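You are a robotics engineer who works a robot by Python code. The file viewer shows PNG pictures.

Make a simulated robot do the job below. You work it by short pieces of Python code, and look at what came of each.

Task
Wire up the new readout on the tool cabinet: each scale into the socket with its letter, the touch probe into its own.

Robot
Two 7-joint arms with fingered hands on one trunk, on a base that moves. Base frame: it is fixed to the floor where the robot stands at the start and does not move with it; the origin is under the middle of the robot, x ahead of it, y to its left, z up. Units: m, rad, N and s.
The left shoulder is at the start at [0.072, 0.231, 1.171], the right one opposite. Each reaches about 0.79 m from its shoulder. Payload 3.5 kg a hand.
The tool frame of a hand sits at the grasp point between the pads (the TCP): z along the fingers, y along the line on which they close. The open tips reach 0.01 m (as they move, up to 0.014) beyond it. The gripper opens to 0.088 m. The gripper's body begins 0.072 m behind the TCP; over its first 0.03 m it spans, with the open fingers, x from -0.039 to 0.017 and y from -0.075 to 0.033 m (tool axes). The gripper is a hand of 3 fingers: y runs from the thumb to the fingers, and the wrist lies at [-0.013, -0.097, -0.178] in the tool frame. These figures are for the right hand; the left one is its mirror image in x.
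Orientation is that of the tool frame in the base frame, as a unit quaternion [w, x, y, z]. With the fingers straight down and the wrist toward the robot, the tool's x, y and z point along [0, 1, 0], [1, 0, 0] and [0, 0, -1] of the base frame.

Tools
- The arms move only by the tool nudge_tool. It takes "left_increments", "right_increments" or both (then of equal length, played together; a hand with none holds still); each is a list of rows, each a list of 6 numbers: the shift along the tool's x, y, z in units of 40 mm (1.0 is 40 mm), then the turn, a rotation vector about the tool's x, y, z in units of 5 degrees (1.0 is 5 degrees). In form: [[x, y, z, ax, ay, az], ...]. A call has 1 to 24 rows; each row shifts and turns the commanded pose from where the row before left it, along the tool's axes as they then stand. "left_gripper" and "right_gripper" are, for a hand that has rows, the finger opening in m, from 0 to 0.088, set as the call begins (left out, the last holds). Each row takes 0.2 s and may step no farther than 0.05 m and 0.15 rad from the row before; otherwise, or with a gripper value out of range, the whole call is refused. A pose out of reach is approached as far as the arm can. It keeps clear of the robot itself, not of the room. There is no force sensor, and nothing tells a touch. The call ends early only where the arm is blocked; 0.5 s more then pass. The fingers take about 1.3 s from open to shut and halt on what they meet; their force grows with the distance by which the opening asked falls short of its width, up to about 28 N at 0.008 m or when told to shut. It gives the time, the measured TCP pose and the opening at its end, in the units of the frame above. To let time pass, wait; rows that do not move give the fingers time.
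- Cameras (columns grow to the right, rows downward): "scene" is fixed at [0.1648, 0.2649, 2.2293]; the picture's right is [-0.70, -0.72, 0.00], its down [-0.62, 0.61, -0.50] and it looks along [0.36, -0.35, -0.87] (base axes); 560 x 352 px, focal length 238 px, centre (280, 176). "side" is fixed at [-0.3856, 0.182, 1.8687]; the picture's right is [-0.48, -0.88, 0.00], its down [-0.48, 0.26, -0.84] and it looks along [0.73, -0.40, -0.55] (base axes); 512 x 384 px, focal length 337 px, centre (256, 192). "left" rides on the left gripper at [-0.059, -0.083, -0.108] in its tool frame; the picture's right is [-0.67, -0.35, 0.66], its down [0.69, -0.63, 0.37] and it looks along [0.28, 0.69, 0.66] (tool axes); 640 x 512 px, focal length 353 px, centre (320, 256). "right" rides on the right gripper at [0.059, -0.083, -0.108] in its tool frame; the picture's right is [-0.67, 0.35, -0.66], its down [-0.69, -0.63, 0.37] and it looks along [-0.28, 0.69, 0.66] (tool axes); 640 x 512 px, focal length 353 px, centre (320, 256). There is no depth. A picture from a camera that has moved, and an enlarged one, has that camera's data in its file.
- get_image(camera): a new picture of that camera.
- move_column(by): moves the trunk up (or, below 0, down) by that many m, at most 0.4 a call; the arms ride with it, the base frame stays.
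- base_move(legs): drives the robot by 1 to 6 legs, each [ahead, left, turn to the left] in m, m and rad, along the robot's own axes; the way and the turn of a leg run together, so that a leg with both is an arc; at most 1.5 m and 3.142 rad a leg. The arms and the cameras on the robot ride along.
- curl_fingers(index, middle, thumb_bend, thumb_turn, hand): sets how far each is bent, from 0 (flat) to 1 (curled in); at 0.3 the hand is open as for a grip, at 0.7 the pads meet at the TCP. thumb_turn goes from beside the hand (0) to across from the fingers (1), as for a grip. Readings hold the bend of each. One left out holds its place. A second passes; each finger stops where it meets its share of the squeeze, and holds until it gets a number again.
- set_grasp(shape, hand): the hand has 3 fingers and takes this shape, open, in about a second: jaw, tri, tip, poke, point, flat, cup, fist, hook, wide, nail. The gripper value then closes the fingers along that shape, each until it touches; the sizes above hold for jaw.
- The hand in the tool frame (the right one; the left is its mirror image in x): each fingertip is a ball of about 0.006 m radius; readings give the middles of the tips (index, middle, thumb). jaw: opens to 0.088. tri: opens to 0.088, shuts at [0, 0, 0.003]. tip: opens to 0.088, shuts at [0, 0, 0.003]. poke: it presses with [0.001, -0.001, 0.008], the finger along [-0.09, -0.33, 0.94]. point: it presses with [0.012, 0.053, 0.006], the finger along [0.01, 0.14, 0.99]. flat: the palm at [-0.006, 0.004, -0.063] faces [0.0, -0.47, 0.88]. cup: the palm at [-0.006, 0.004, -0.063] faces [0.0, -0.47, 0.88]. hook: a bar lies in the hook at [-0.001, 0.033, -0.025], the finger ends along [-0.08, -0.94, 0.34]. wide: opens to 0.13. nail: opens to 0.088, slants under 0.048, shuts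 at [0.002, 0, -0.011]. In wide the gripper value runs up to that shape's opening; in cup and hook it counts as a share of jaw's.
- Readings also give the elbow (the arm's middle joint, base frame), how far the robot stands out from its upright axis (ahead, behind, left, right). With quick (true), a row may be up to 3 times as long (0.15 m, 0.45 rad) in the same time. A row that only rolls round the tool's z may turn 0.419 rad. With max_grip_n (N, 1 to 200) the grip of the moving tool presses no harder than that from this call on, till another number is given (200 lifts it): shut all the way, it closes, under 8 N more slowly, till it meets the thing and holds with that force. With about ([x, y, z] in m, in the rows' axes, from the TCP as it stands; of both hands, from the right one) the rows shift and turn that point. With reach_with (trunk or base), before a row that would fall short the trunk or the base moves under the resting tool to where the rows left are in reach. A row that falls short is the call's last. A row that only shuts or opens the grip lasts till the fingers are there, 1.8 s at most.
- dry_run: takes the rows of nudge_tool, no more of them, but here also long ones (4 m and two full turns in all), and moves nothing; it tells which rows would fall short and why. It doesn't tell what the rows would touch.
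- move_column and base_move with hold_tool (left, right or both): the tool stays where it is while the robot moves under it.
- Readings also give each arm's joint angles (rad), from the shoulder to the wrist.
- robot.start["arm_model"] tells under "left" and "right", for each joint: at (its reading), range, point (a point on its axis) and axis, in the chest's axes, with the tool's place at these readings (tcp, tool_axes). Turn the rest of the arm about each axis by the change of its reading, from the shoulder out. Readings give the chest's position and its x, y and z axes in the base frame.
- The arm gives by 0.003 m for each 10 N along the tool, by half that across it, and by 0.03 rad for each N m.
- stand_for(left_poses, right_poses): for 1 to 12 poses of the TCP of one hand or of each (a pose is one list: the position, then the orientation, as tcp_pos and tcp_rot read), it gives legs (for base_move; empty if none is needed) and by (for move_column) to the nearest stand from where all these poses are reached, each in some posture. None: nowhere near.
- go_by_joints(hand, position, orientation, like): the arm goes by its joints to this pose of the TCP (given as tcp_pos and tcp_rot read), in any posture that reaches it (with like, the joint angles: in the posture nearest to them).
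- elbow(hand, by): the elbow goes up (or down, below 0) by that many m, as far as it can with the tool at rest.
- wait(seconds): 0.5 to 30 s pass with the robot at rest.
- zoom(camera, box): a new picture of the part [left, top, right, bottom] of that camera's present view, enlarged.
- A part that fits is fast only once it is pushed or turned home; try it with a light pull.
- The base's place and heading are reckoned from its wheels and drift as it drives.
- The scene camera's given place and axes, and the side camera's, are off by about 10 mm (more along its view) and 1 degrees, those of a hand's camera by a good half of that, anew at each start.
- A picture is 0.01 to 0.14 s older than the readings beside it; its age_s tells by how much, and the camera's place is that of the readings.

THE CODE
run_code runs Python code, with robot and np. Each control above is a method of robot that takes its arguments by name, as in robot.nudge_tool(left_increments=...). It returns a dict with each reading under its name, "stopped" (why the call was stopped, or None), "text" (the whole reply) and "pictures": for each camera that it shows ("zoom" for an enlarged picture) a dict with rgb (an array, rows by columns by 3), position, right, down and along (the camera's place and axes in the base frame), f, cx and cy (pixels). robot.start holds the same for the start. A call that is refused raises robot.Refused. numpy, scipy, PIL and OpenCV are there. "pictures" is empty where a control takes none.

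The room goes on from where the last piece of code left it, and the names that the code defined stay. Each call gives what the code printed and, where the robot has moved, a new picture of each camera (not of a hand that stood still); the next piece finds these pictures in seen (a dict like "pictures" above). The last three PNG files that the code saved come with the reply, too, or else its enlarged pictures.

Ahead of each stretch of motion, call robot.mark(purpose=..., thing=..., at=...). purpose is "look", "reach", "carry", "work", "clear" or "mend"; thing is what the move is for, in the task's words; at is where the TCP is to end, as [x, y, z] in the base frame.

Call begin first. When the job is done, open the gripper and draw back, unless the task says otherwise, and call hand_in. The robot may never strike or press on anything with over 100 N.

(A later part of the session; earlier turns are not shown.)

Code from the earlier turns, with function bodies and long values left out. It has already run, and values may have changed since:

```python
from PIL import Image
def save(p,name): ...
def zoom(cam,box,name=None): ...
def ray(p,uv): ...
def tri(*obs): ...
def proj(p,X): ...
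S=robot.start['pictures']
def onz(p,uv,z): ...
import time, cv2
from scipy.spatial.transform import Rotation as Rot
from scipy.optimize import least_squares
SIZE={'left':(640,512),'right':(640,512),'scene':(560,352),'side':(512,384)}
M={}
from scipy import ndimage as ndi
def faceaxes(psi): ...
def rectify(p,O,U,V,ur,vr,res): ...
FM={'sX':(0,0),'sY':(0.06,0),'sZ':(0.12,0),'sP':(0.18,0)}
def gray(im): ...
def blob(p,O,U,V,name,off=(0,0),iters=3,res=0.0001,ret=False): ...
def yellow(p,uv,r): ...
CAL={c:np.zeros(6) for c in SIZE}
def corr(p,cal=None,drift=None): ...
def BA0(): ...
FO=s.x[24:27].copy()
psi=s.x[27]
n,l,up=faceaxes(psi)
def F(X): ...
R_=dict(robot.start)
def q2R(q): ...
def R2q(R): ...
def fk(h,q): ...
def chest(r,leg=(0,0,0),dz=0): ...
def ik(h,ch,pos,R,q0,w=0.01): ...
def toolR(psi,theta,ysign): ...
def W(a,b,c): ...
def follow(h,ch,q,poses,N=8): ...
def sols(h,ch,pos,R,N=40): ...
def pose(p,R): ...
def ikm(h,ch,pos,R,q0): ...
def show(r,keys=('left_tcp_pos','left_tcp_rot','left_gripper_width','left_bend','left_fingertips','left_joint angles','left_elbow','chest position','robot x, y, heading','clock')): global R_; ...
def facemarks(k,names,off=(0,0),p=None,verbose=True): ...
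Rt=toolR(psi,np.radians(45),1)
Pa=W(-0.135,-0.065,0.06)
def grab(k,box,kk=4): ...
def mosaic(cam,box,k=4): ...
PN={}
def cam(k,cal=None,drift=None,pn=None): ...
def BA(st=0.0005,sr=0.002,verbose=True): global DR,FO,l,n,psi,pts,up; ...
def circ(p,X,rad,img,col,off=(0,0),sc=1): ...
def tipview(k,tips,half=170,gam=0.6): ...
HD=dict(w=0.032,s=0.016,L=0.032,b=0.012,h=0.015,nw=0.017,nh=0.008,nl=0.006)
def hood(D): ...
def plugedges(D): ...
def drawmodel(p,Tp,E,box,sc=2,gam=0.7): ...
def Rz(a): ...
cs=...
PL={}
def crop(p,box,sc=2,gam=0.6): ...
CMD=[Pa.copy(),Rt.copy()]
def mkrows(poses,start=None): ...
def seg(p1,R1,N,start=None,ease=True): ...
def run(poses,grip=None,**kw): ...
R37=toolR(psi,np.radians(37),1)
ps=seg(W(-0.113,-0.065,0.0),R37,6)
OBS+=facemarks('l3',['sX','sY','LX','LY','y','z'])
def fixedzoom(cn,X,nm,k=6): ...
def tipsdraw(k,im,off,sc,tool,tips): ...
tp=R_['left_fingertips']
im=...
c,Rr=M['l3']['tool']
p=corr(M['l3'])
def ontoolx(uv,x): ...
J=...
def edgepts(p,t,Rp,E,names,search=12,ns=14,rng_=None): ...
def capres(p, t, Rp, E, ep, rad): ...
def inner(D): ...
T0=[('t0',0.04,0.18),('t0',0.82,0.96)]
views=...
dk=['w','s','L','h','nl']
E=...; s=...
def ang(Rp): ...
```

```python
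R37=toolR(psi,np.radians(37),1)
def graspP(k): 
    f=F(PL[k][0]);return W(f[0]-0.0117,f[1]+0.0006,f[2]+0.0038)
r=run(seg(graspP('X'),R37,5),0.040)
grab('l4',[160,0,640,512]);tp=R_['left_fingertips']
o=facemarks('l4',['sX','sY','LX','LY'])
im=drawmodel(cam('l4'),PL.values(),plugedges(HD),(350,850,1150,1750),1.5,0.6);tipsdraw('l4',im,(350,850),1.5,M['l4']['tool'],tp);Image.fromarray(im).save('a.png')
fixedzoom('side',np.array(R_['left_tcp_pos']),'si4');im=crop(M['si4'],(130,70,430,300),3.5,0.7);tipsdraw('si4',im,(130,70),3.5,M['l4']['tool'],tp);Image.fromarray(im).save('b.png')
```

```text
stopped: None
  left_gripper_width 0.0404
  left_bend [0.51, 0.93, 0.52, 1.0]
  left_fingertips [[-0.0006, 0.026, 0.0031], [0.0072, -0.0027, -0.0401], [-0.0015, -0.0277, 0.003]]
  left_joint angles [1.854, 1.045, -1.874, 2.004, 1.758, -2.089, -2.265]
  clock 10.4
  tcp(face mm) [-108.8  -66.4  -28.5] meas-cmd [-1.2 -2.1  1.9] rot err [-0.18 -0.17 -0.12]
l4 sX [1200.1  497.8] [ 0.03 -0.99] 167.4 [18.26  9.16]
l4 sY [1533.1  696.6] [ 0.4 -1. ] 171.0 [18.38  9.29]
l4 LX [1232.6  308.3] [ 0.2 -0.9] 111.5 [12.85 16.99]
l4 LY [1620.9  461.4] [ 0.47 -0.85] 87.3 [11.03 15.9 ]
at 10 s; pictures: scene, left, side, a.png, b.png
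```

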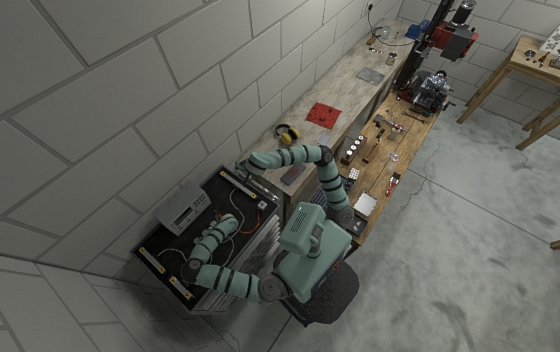

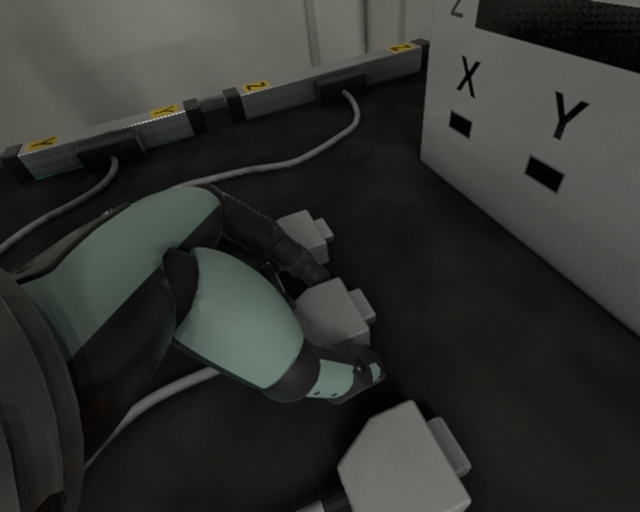

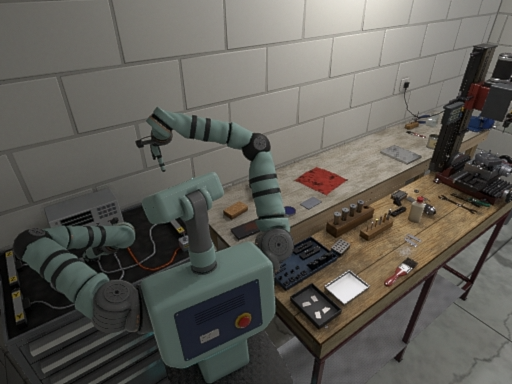

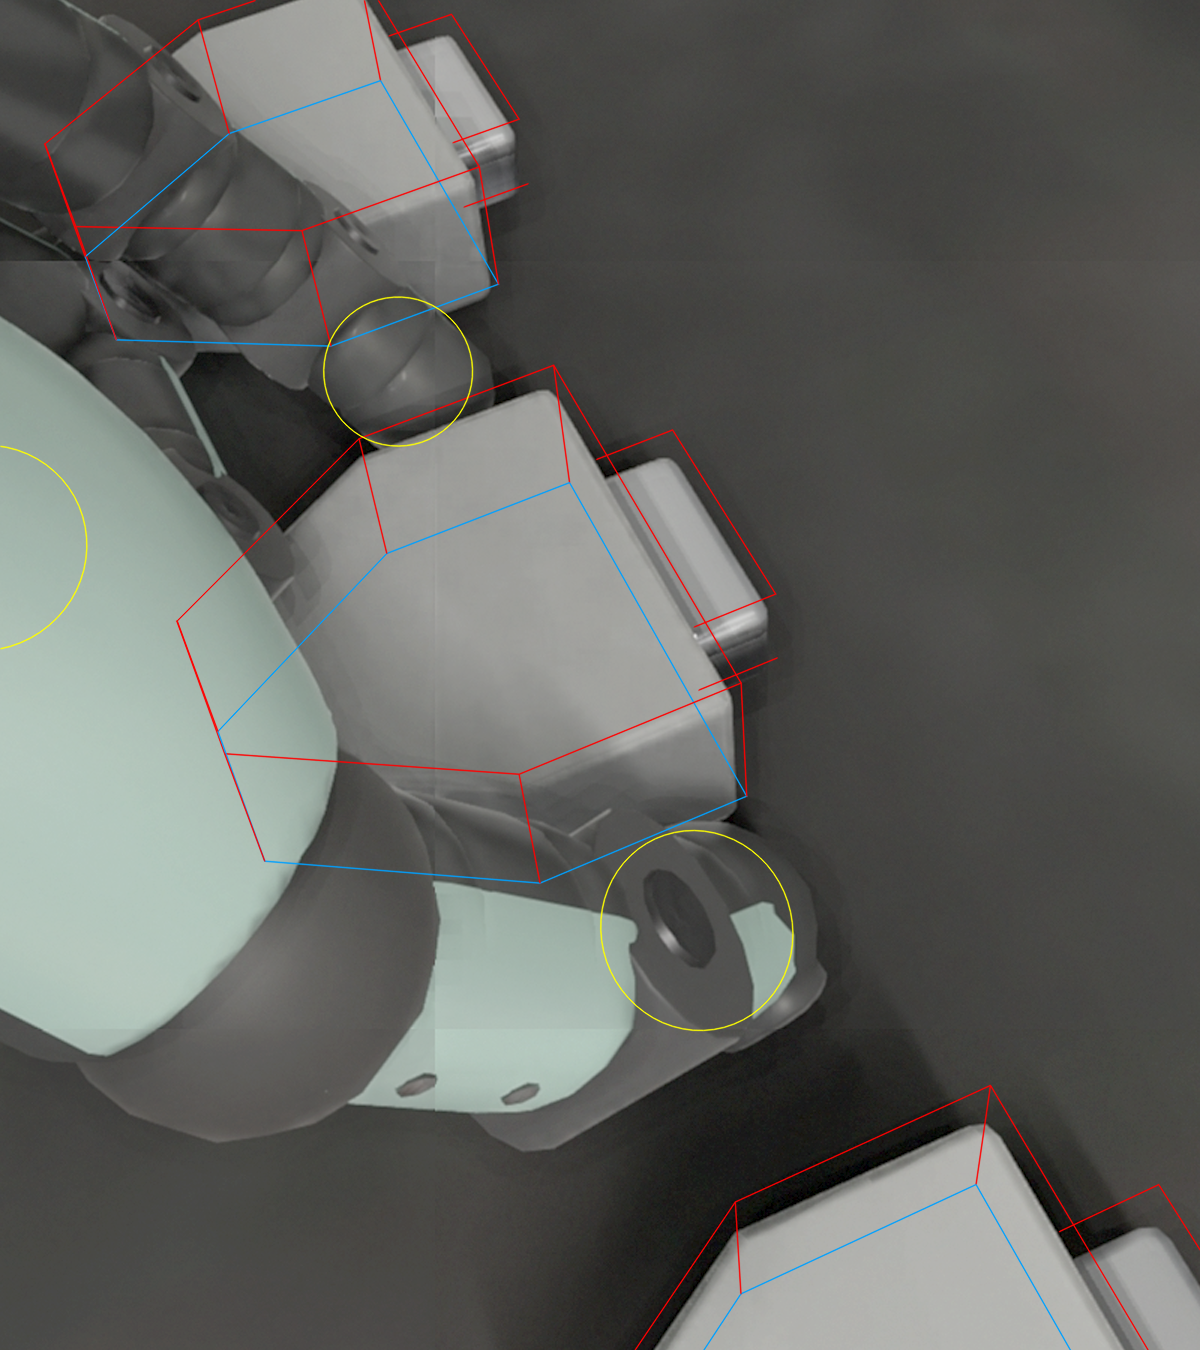

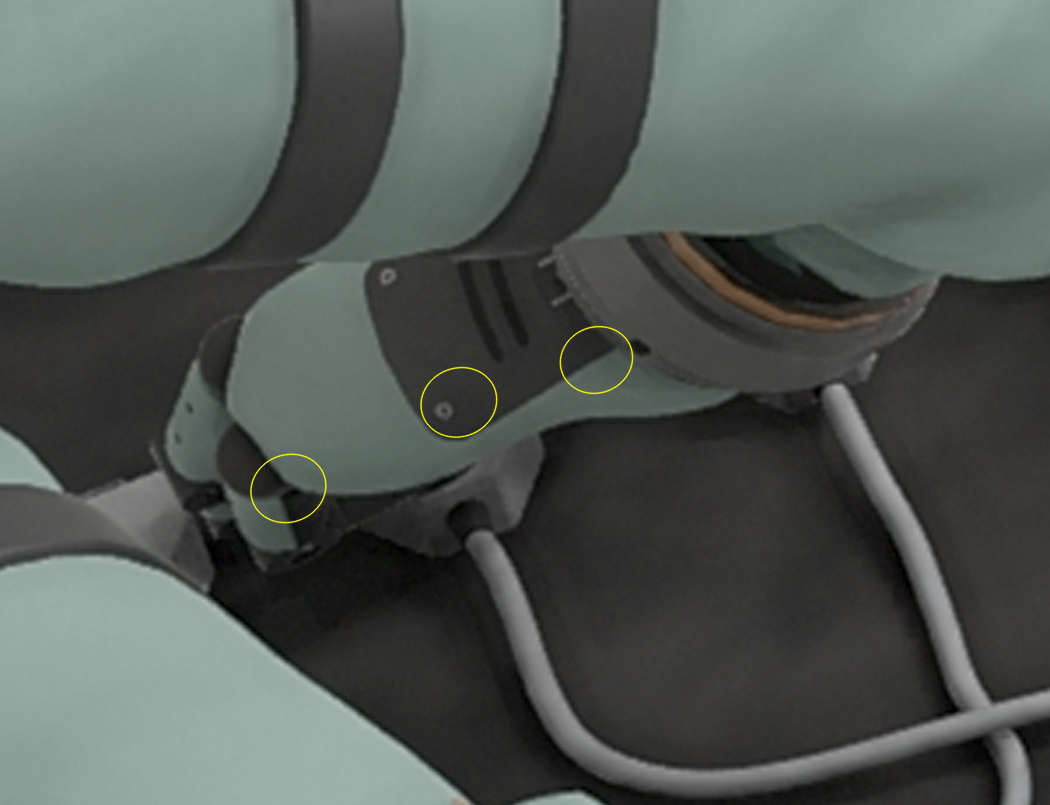

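```python
def locate(k,obs,plugs=(),st=0.0015,sr=0.0015,search=(30,10,8)):
    pn=np.zeros(6);X=np.array([FO-l*FM[o[1]][0]+up*FM[o[1]][1] for o in obs]).reshape(-1,3);uv=np.array([o[2] for o in obs]).reshape(-1,2)
    E=plugedges(HD);Ei=inner(HD)
    for sz in (None,)+tuple(search if plugs else ()):
        c=cam(k,pn=pn);eps=[] if sz is None else [(pk,edgepts(c,*PL[pk],E,nms,search=sz,ns=8)) for pk,nms in plugs]
        def res(x):
            c=cam(k,pn=x);r=[((proj(c,X)-uv)/0.5).ravel(),x[:3]/sr,x[3:]/st]
            for pk,ep in eps: r.append(capres(c,*PL[pk],Ei,ep,(HD['r'],HD['rn']))/0.0003)
            return np.concatenate(r)
        s=least_squares(res,pn,x_scale=0.001,loss='soft_l1',f_scale=2);pn=s.x
    PN[k]=pn;sd=np.sqrt(np.diag(np.linalg.inv(s.jac.T@s.jac)))
    c,Rr=M[k]['tool'];tc=c+pn[3:];M[k]['true']=(tc,Rot.from_rotvec(pn[:3]).as_matrix()@Rr)
    print(k,'px res',(s.fun[:2*len(obs)]*0.5).round(1),'\n  corr rot',np.degrees(pn[:3]).round(2),'t(face mm)',(np.array([pn[3:]@n,pn[3:]@l,pn[5]])*1000).round(2),'sd',(sd[3:]*1000).round(2),'TCP',(F(tc)*1000).round(2),'vs cmd',((F(tc)-F(CMD[0]))*1000).round(2))
locate('l4',o,[('Z',[T0[0],('t5',0.3,0.9),'v1','nf']),('X',[T0[0],('t5',0.5,0.9),'v1','nf']),('Y',[T0[0],'t5','t4','nf'])],search=(12,8))
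print({k:R_[k] for k in('left_tcp_pos','chest position','robot x, y, heading')},M['l4']['position'],seen['left']['position'])
print(M['l4']['tool'][1].T@(M['l4']['position']-M['l4']['tool'][0]),M['l3']['tool'][1].T@(M['l3']['position']-M['l3']['tool'][0]),M['l2']['tool'][1].T@(M['l2']['position']-M['l2']['tool'][0]))
print(robot.get_image(camera='left')['text'])
im=drawmodel(cam('l4'),PL.values(),plugedges(HD),(350,850,1150,1750),1.5,0.6);tipsdraw('l4',im,(350,850),1.5,M['l4']['true'],tp);Image.fromarray(im).save('a.png')
```

```text
l4 px res [ 0.2  0.3  0.3  0.3 -0.4 -0.6 -0.1  0. ] 
  corr rot [-0.01 -0.04 -0.02] t(face mm) [0.78 1.03 0.37] sd [0.05 0.07 0.1 ] TCP [-107.98  -65.38  -28.14] vs cmd [-0.37 -1.12  2.24]
{'left_tcp_pos': [0.7264, 0.273, 0.9699], 'chest position': [0.2065, 0.0018, 1.1495], 'robot x, y, heading': [0.1917, 0.0021, -0.002]} [0.7201 0.1881 1.0912] [0.7201 0.1881 1.0912]
[-0.0593 -0.0838 -0.1069] [-0.0606 -0.0829 -0.1081] [-0.0596 -0.0831 -0.1071]
taken
at 10 s; pictures: a.png
```

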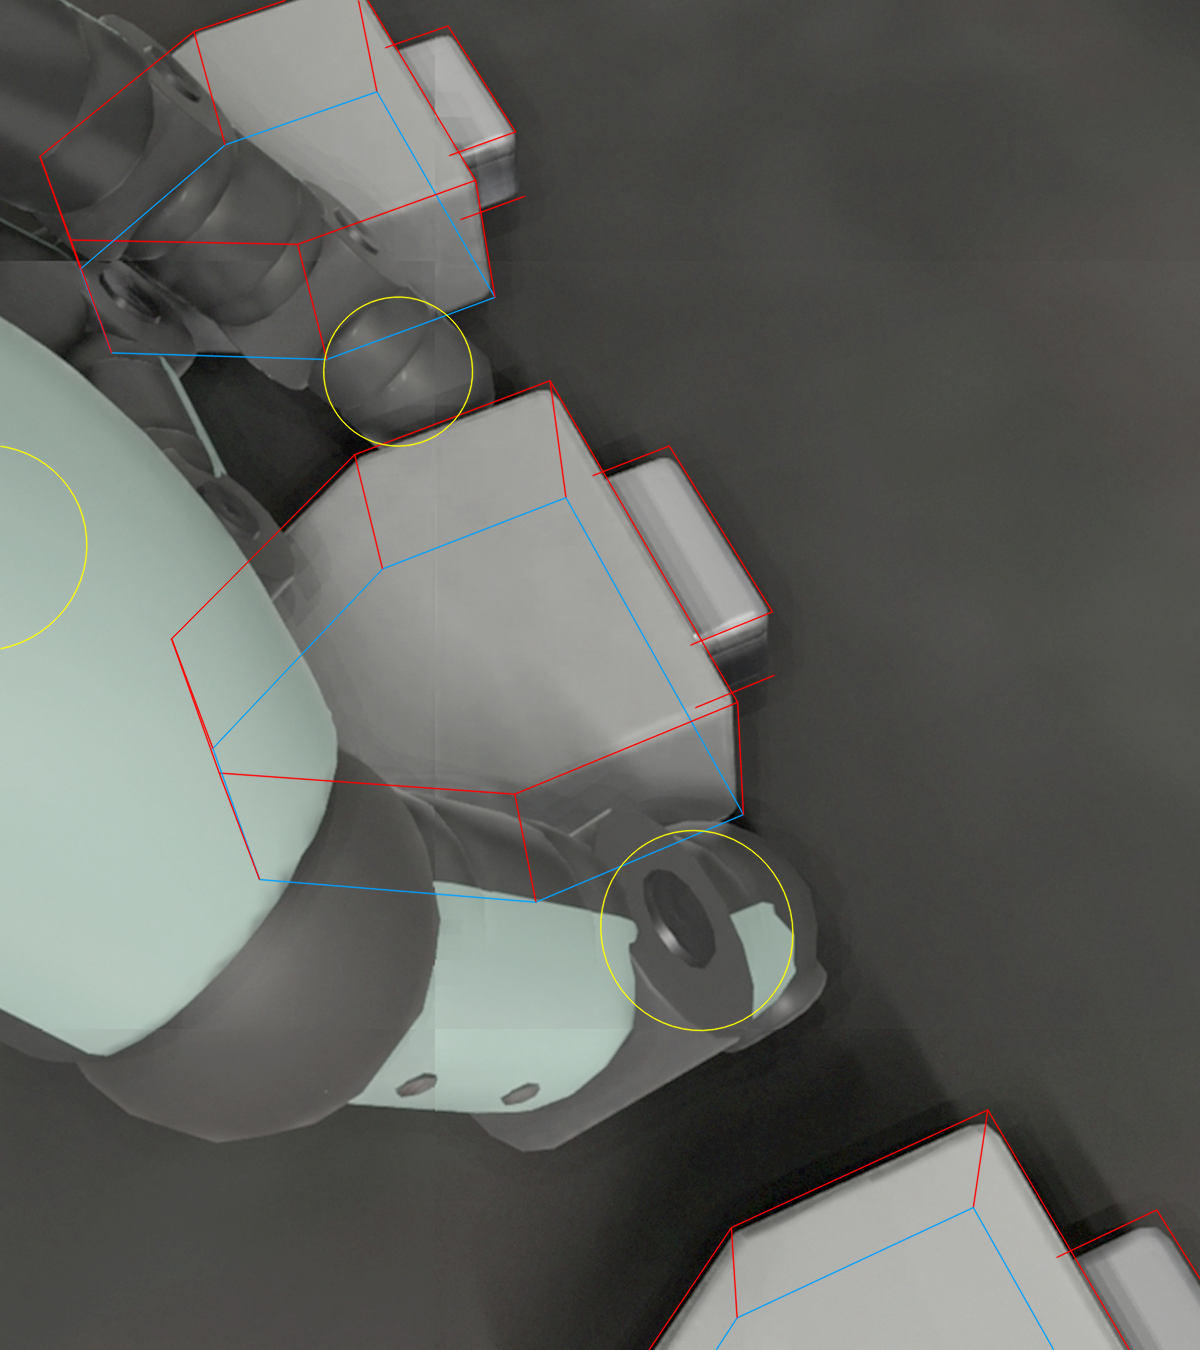

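```python
r=run([(CMD[0].copy(),CMD[1].copy())],0.0)
CAMOFF=np.array([-0.0595,-0.083,-0.1077])
grab('l5',[160,0,640,512]);tp=R_['left_fingertips']
o=facemarks('l5',['sX','sY','LX','LY'])
locate('l5',o,[('Y',[T0[0],'t5','t4','nf'])],search=(20,8))
im=drawmodel(cam('l5'),PL.values(),plugedges(HD),(350,850,1150,1750),1.5,0.6);tipsdraw('l5',im,(350,850),1.5,M['l5']['true'],tp);Image.fromarray(im).save('a.png')
```

```text
stopped: None
  left_gripper_width 0.0296
  left_bend [0.55, 0.93, 0.57, 1.0]
  left_fingertips [[0.0001, 0.022, 0.0034], [0.0072, -0.0027, -0.0401], [-0.0003, -0.0221, 0.0022]]
  left_joint angles [1.855, 1.045, -1.874, 2.004, 1.759, -2.091, -2.264]
  clock 11.1
  tcp(face mm) [-108.4  -66.2  -28.2] meas-cmd [-0.8 -2.   2.2] rot err [-0.11 -0.17  0.02]
l5 sX [1197.9  502.3] [-0.09 -0.96] 167.4 [18.25  9.16]
l5 sY [1530.2  701. ] [ 0.3  -0.95] 171.0 [18.38  9.29]
l5 LX [1230.2  313.5] [ 0.1  -0.88] 111.5 [12.85 17.  ]
l5 LY [1617.4  466.5] [ 0.39 -0.79] 87.4 [11.07 15.91]
l5 px res [ 0.3  0.4  0.4  0.4 -0.5 -0.7 -0.2  0. ] 
  corr rot [-0.   -0.02 -0.04] t(face mm) [0.77 1.   0.36] sd [0.08 0.1  0.14] TCP [-107.67  -65.25  -27.85] vs cmd [-0.06 -0.99  2.53]
at 11 s; pictures: scene, left, side, a.png
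```

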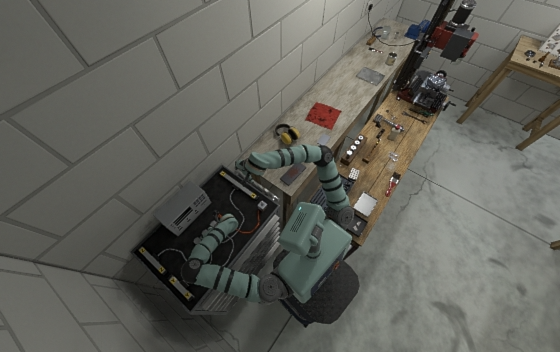

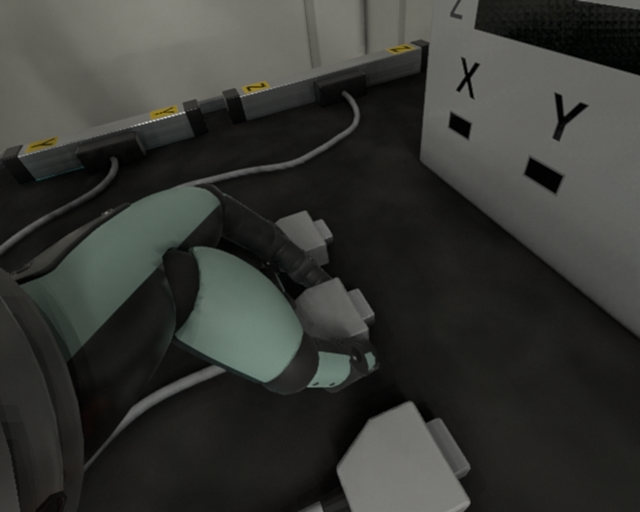

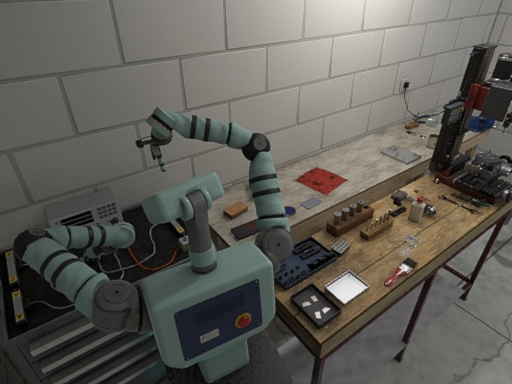

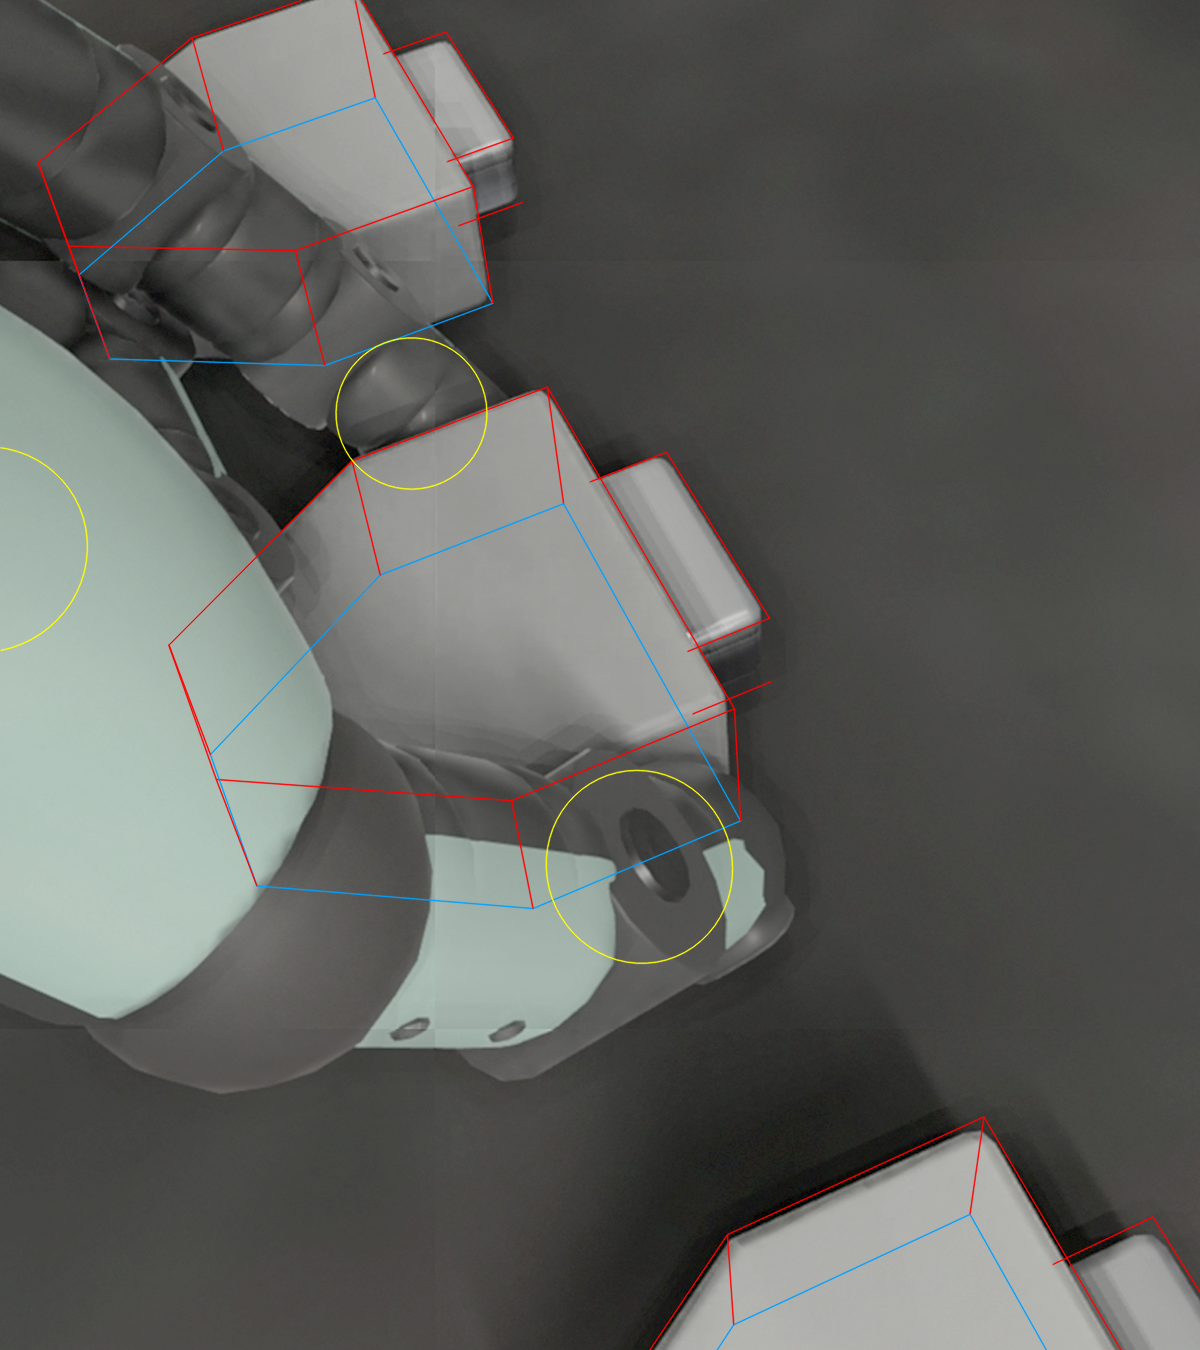

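```python
from scipy.interpolate import CubicSpline
def camT(c): return c['position'],np.stack([c['right'],c['down'],c['along']],1)
def truetool(k):
    c=cam(k);pos,Rc=camT(c);cal=CAL['left'];Rn=Rc@Rot.from_rotvec(cal[:3]).as_matrix().T;pn=pos-Rn@cal[3:]
    Rtool=Rn@RCT.T;return pn-Rtool@CAMOFF,Rtool
RCT=Rot.from_matrix(np.array([M[k]['tool'][1].T@camT(corr(M[k],np.zeros(6)))[1] for k in('l1','l2','l3','l4')])).mean().as_matrix()
HELD=[T0[0],('t0',0.84,0.95),('t5',0.1,0.9),('t4',0.55,0.9),('v1',0.15,0.5),'nf',('nL',0.45,0.8)]
def fitplug(k,T,names=HELD,st=(0.002,0.002,0.002),sr=(0.03,0.03,0.03),search=(20,10,8),draw=None):
    c=cam(k);E=plugedges(HD);Ei=inner(HD);x=np.zeros(6);f=lambda x:(T[0]+T[1]@x[3:],T[1]@Rot.from_rotvec(x[:3]).as_matrix())
    for sz in search:
        ep=edgepts(c,*f(x),E,names,search=sz,ns=10)
        res=lambda x:np.r_[capres(c,*f(x),Ei,ep,(HD['r'],HD['rn']))/0.00015,x[:3]/sr,x[3:]/st]
        s=least_squares(res,x,x_scale=0.001,loss='soft_l1');x=s.x
    sd=np.sqrt(np.diag(np.linalg.inv(s.jac.T@s.jac)));t,Rp=f(x)
    rs={}
    for (nm,_),v in zip(ep,s.fun): rs.setdefault(nm,[]).append(v*0.15)
    print(k,'plug',(F(t)*1000).round(2),'ang',ang(Rp),'change mm',(x[3:]*1000).round(2),'deg',np.degrees(x[:3]).round(2),'sd',(sd[3:]*1000).round(2),np.degrees(sd[:3]).round(2))
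    print('   res mm',{a:(round(np.mean(b),2),round(np.std(b),2),len(b)) for a,b in rs.items()})
    if draw:
        box=(450,950,1150,1600);im=drawmodel(c,[(t,Rp)],E,box,1.7,0.7)
        for nm,uv in ep: cv2.circle(im,tuple(np.round((uv-box[:2])*1.7).astype(int)),2,(0,255,0),-1)
        Image.fromarray(im).save(draw)
    return t,Rp
def tohand(k,T):
    c,Rr=truetool(k);return Rr.T@(T[0]-c),Rr.T@T[1]
def fromhand(k,H):
    c,Rr=truetool(k);return c+Rr@H[0],Rr@H[1]
Tp=fitplug('l5',PL['X'],st=(0.002,0.002,0.0001),sr=(0.003,0.003,0.03));HX=tohand('l5',Tp);print(HX[0],F(truetool('l5')[0])*1000)
def spline(wps,N,R1=None):
    P=np.array([CMD[0]]+list(wps));d=np.r_[0,np.cumsum(np.linalg.norm(np.diff(P,axis=0),axis=1))];d/=d[-1];cs_=CubicSpline(d,P,bc_type='natural')
    R0=CMD[1];rv=Rot.from_matrix(R0.T@(R0 if R1 is None else R1)).as_rotvec();out=[]
    for k in range(1,N+1):
        t=k/N;s=t*t*(3-2*t)*0.8+0.2*t;out.append((cs_(s),R0@Rot.from_rotvec(rv*s).as_matrix()))
    return out
def toolfor(H,pos,Rp): 
    Rr=Rp@H[1].T;return pos-Rr@H[0],Rr
Pt,Rg=toolfor(HX,W(-0.018,0,0),Rz(psi));print(F(Pt),np.degrees(Rot.from_matrix(Rg@R37.T).as_rotvec()))
robot.mark(purpose='carry',thing="X scale's plug to socket X",at=[float(v) for v in toolfor(HX,W(0,0,0),Rz(psi))[0]])
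r=run(spline([W(-0.103,-0.061,-0.006),W(-0.072,-0.028,0.010),Pt],11,Rg))
```

```text
l5 plug [-95.92 -64.37 -34.18] ang [-0.09 -0.2   0.02] change mm [-0.    0.48  0.01] deg [-0.03  0.12  0.06] sd [0.04 0.09 0.1 ] [0.17 0.19 0.15]
   res mm {'t0': (np.float64(0.0), np.float64(0.05), 20), 't5': (np.float64(0.05), np.float64(0.04), 10), 't4': (np.float64(-0.0), np.float64(0.01), 9), 'v1': (np.float64(-0.12), np.float64(0.01), 4), 'nf': (np.float64(0.03), np.float64(0.02), 10), 'nL': (np.float64(-0.07), np.float64(0.01), 10)}
[-0.0058  0.0014  0.0116] [-107.5328  -65.7736  -28.427 ]
[-0.0296 -0.0014  0.0058] [ 0.0869  0.0933 -0.106 ]
stopped: None
  left_gripper_width 0.0266
  left_bend [0.57, 1.0, 0.59, 1.0]
  left_fingertips [[0.0009, 0.0191, 0.0025], [0.0072, -0.0022, -0.0485], [-0.0013, -0.0196, 0.0018]]
  left_joint angles [1.784, 1.168, -1.751, 1.738, 1.592, -1.916, -2.721]
  clock 13.7
  tcp(face mm) [-30.1  -0.4   5.7] meas-cmd [-0.5  1.  -0.1] rot err [-0.06 -0.14  0.06]
at 14 s; pictures: scene, left, side
```

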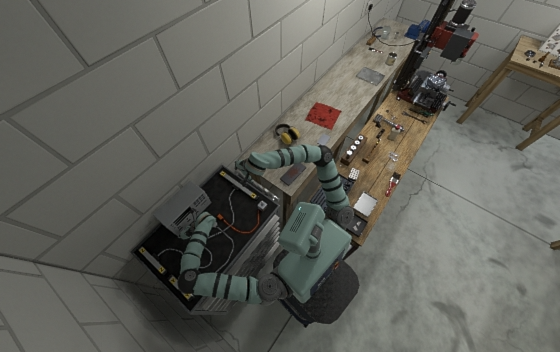

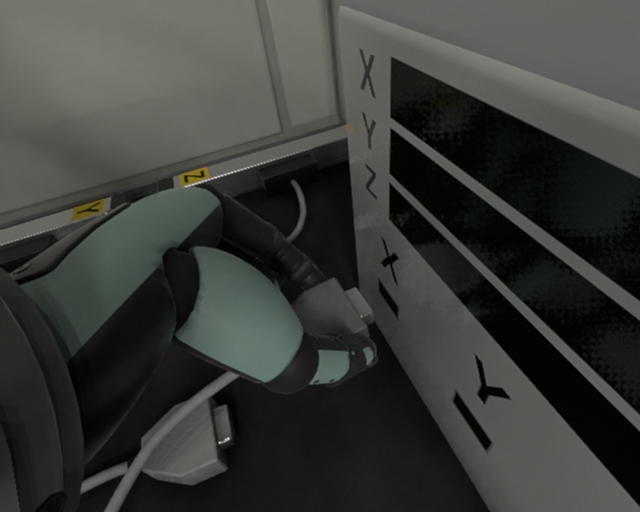

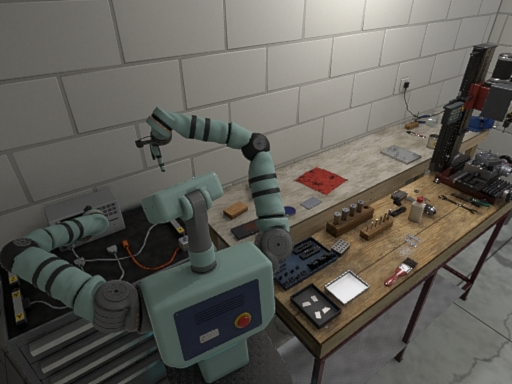

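```python
grab('l6',[160,0,640,512]);tp=R_['left_fingertips']
o=facemarks('l6',['sX','sY','LX','LY','x','y','z'])
locate('l6',o)
print('true tool',F(truetool('l6')[0])*1000)
im=drawmodel(cam('l6'),[fromhand('l6',HX)],plugedges(HD),(350,850,1150,1750),1.5,0.6);tipsdraw('l6',im,(350,850),1.5,truetool('l6'),tp);Image.fromarray(im).save('a.png')
Tp=fitplug('l6',fromhand('l6',HX),draw='b.png')
fixedzoom('side',W(-0.05,0,-0.02),'si6');Image.fromarray(crop(M['si6'],(0,0,512,384),2,0.7)).save('c.png')
```

```text
l6 sX [ 912.8 1193.5] [-0.13 -2.18] 165.7 [18.2  9.1]
l6 sY [1243.  1678.8] [ 0.39 -2.39] 172.0 [18.5   9.29]
l6 LX [ 918. 1043.] [ 0.21 -1.47] 112.3 [12.77 16.87]
l6 LY [1307.7 1539.7] [ 0.38 -1.55] 87.2 [11.02 15.83]
l6 x [830.6 295.7] [ 0.12 -1.17] 57.3 [ 9.09 12.08]
l6 y [837.2 521.5] [ 0.19 -1.22] 43.9 [ 7.69 11.22]
l6 z [843.6 727. ] [ 0.18 -1.35] 53.3 [ 8.11 14.32]
l6 px res [ 0.6 -0.2  0.7 -1.3 -0.7  0.4 -0.4  0.9  0.5 -0.1 -0.2  0.1 -0.4 -0.2] 
  corr rot [ 0.13 -0.12  0.07] t(face mm) [0.35 0.61 0.94] sd [0.04 0.05 0.04] TCP [-29.74   0.24   6.63] vs cmd [-0.15  1.64  0.84]
true tool [-28.7735  -1.1437   6.1048]
l6 plug [-19.46  -5.78   8.45] ang [ 2.75 -5.18  3.48] change mm [-2.28 -6.06  8.09] deg [ 2.86 -5.    3.38] sd [0.2  0.73 1.03] [2.47 0.9  0.66]
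   res mm {'t0': (np.float64(0.02), np.float64(0.15), 18), 't5': (np.float64(-0.04), np.float64(0.17), 10), 't4': (np.float64(0.04), np.float64(0.11), 8), 'v1': (np.float64(0.34), np.float64(0.26), 10), 'nf': (np.float64(-0.44), np.float64(0.05), 10), 'nL': (np.float64(0.06), np.float64(0.05), 10)}
at 14 s; pictures: a.png, b.png, c.png
```

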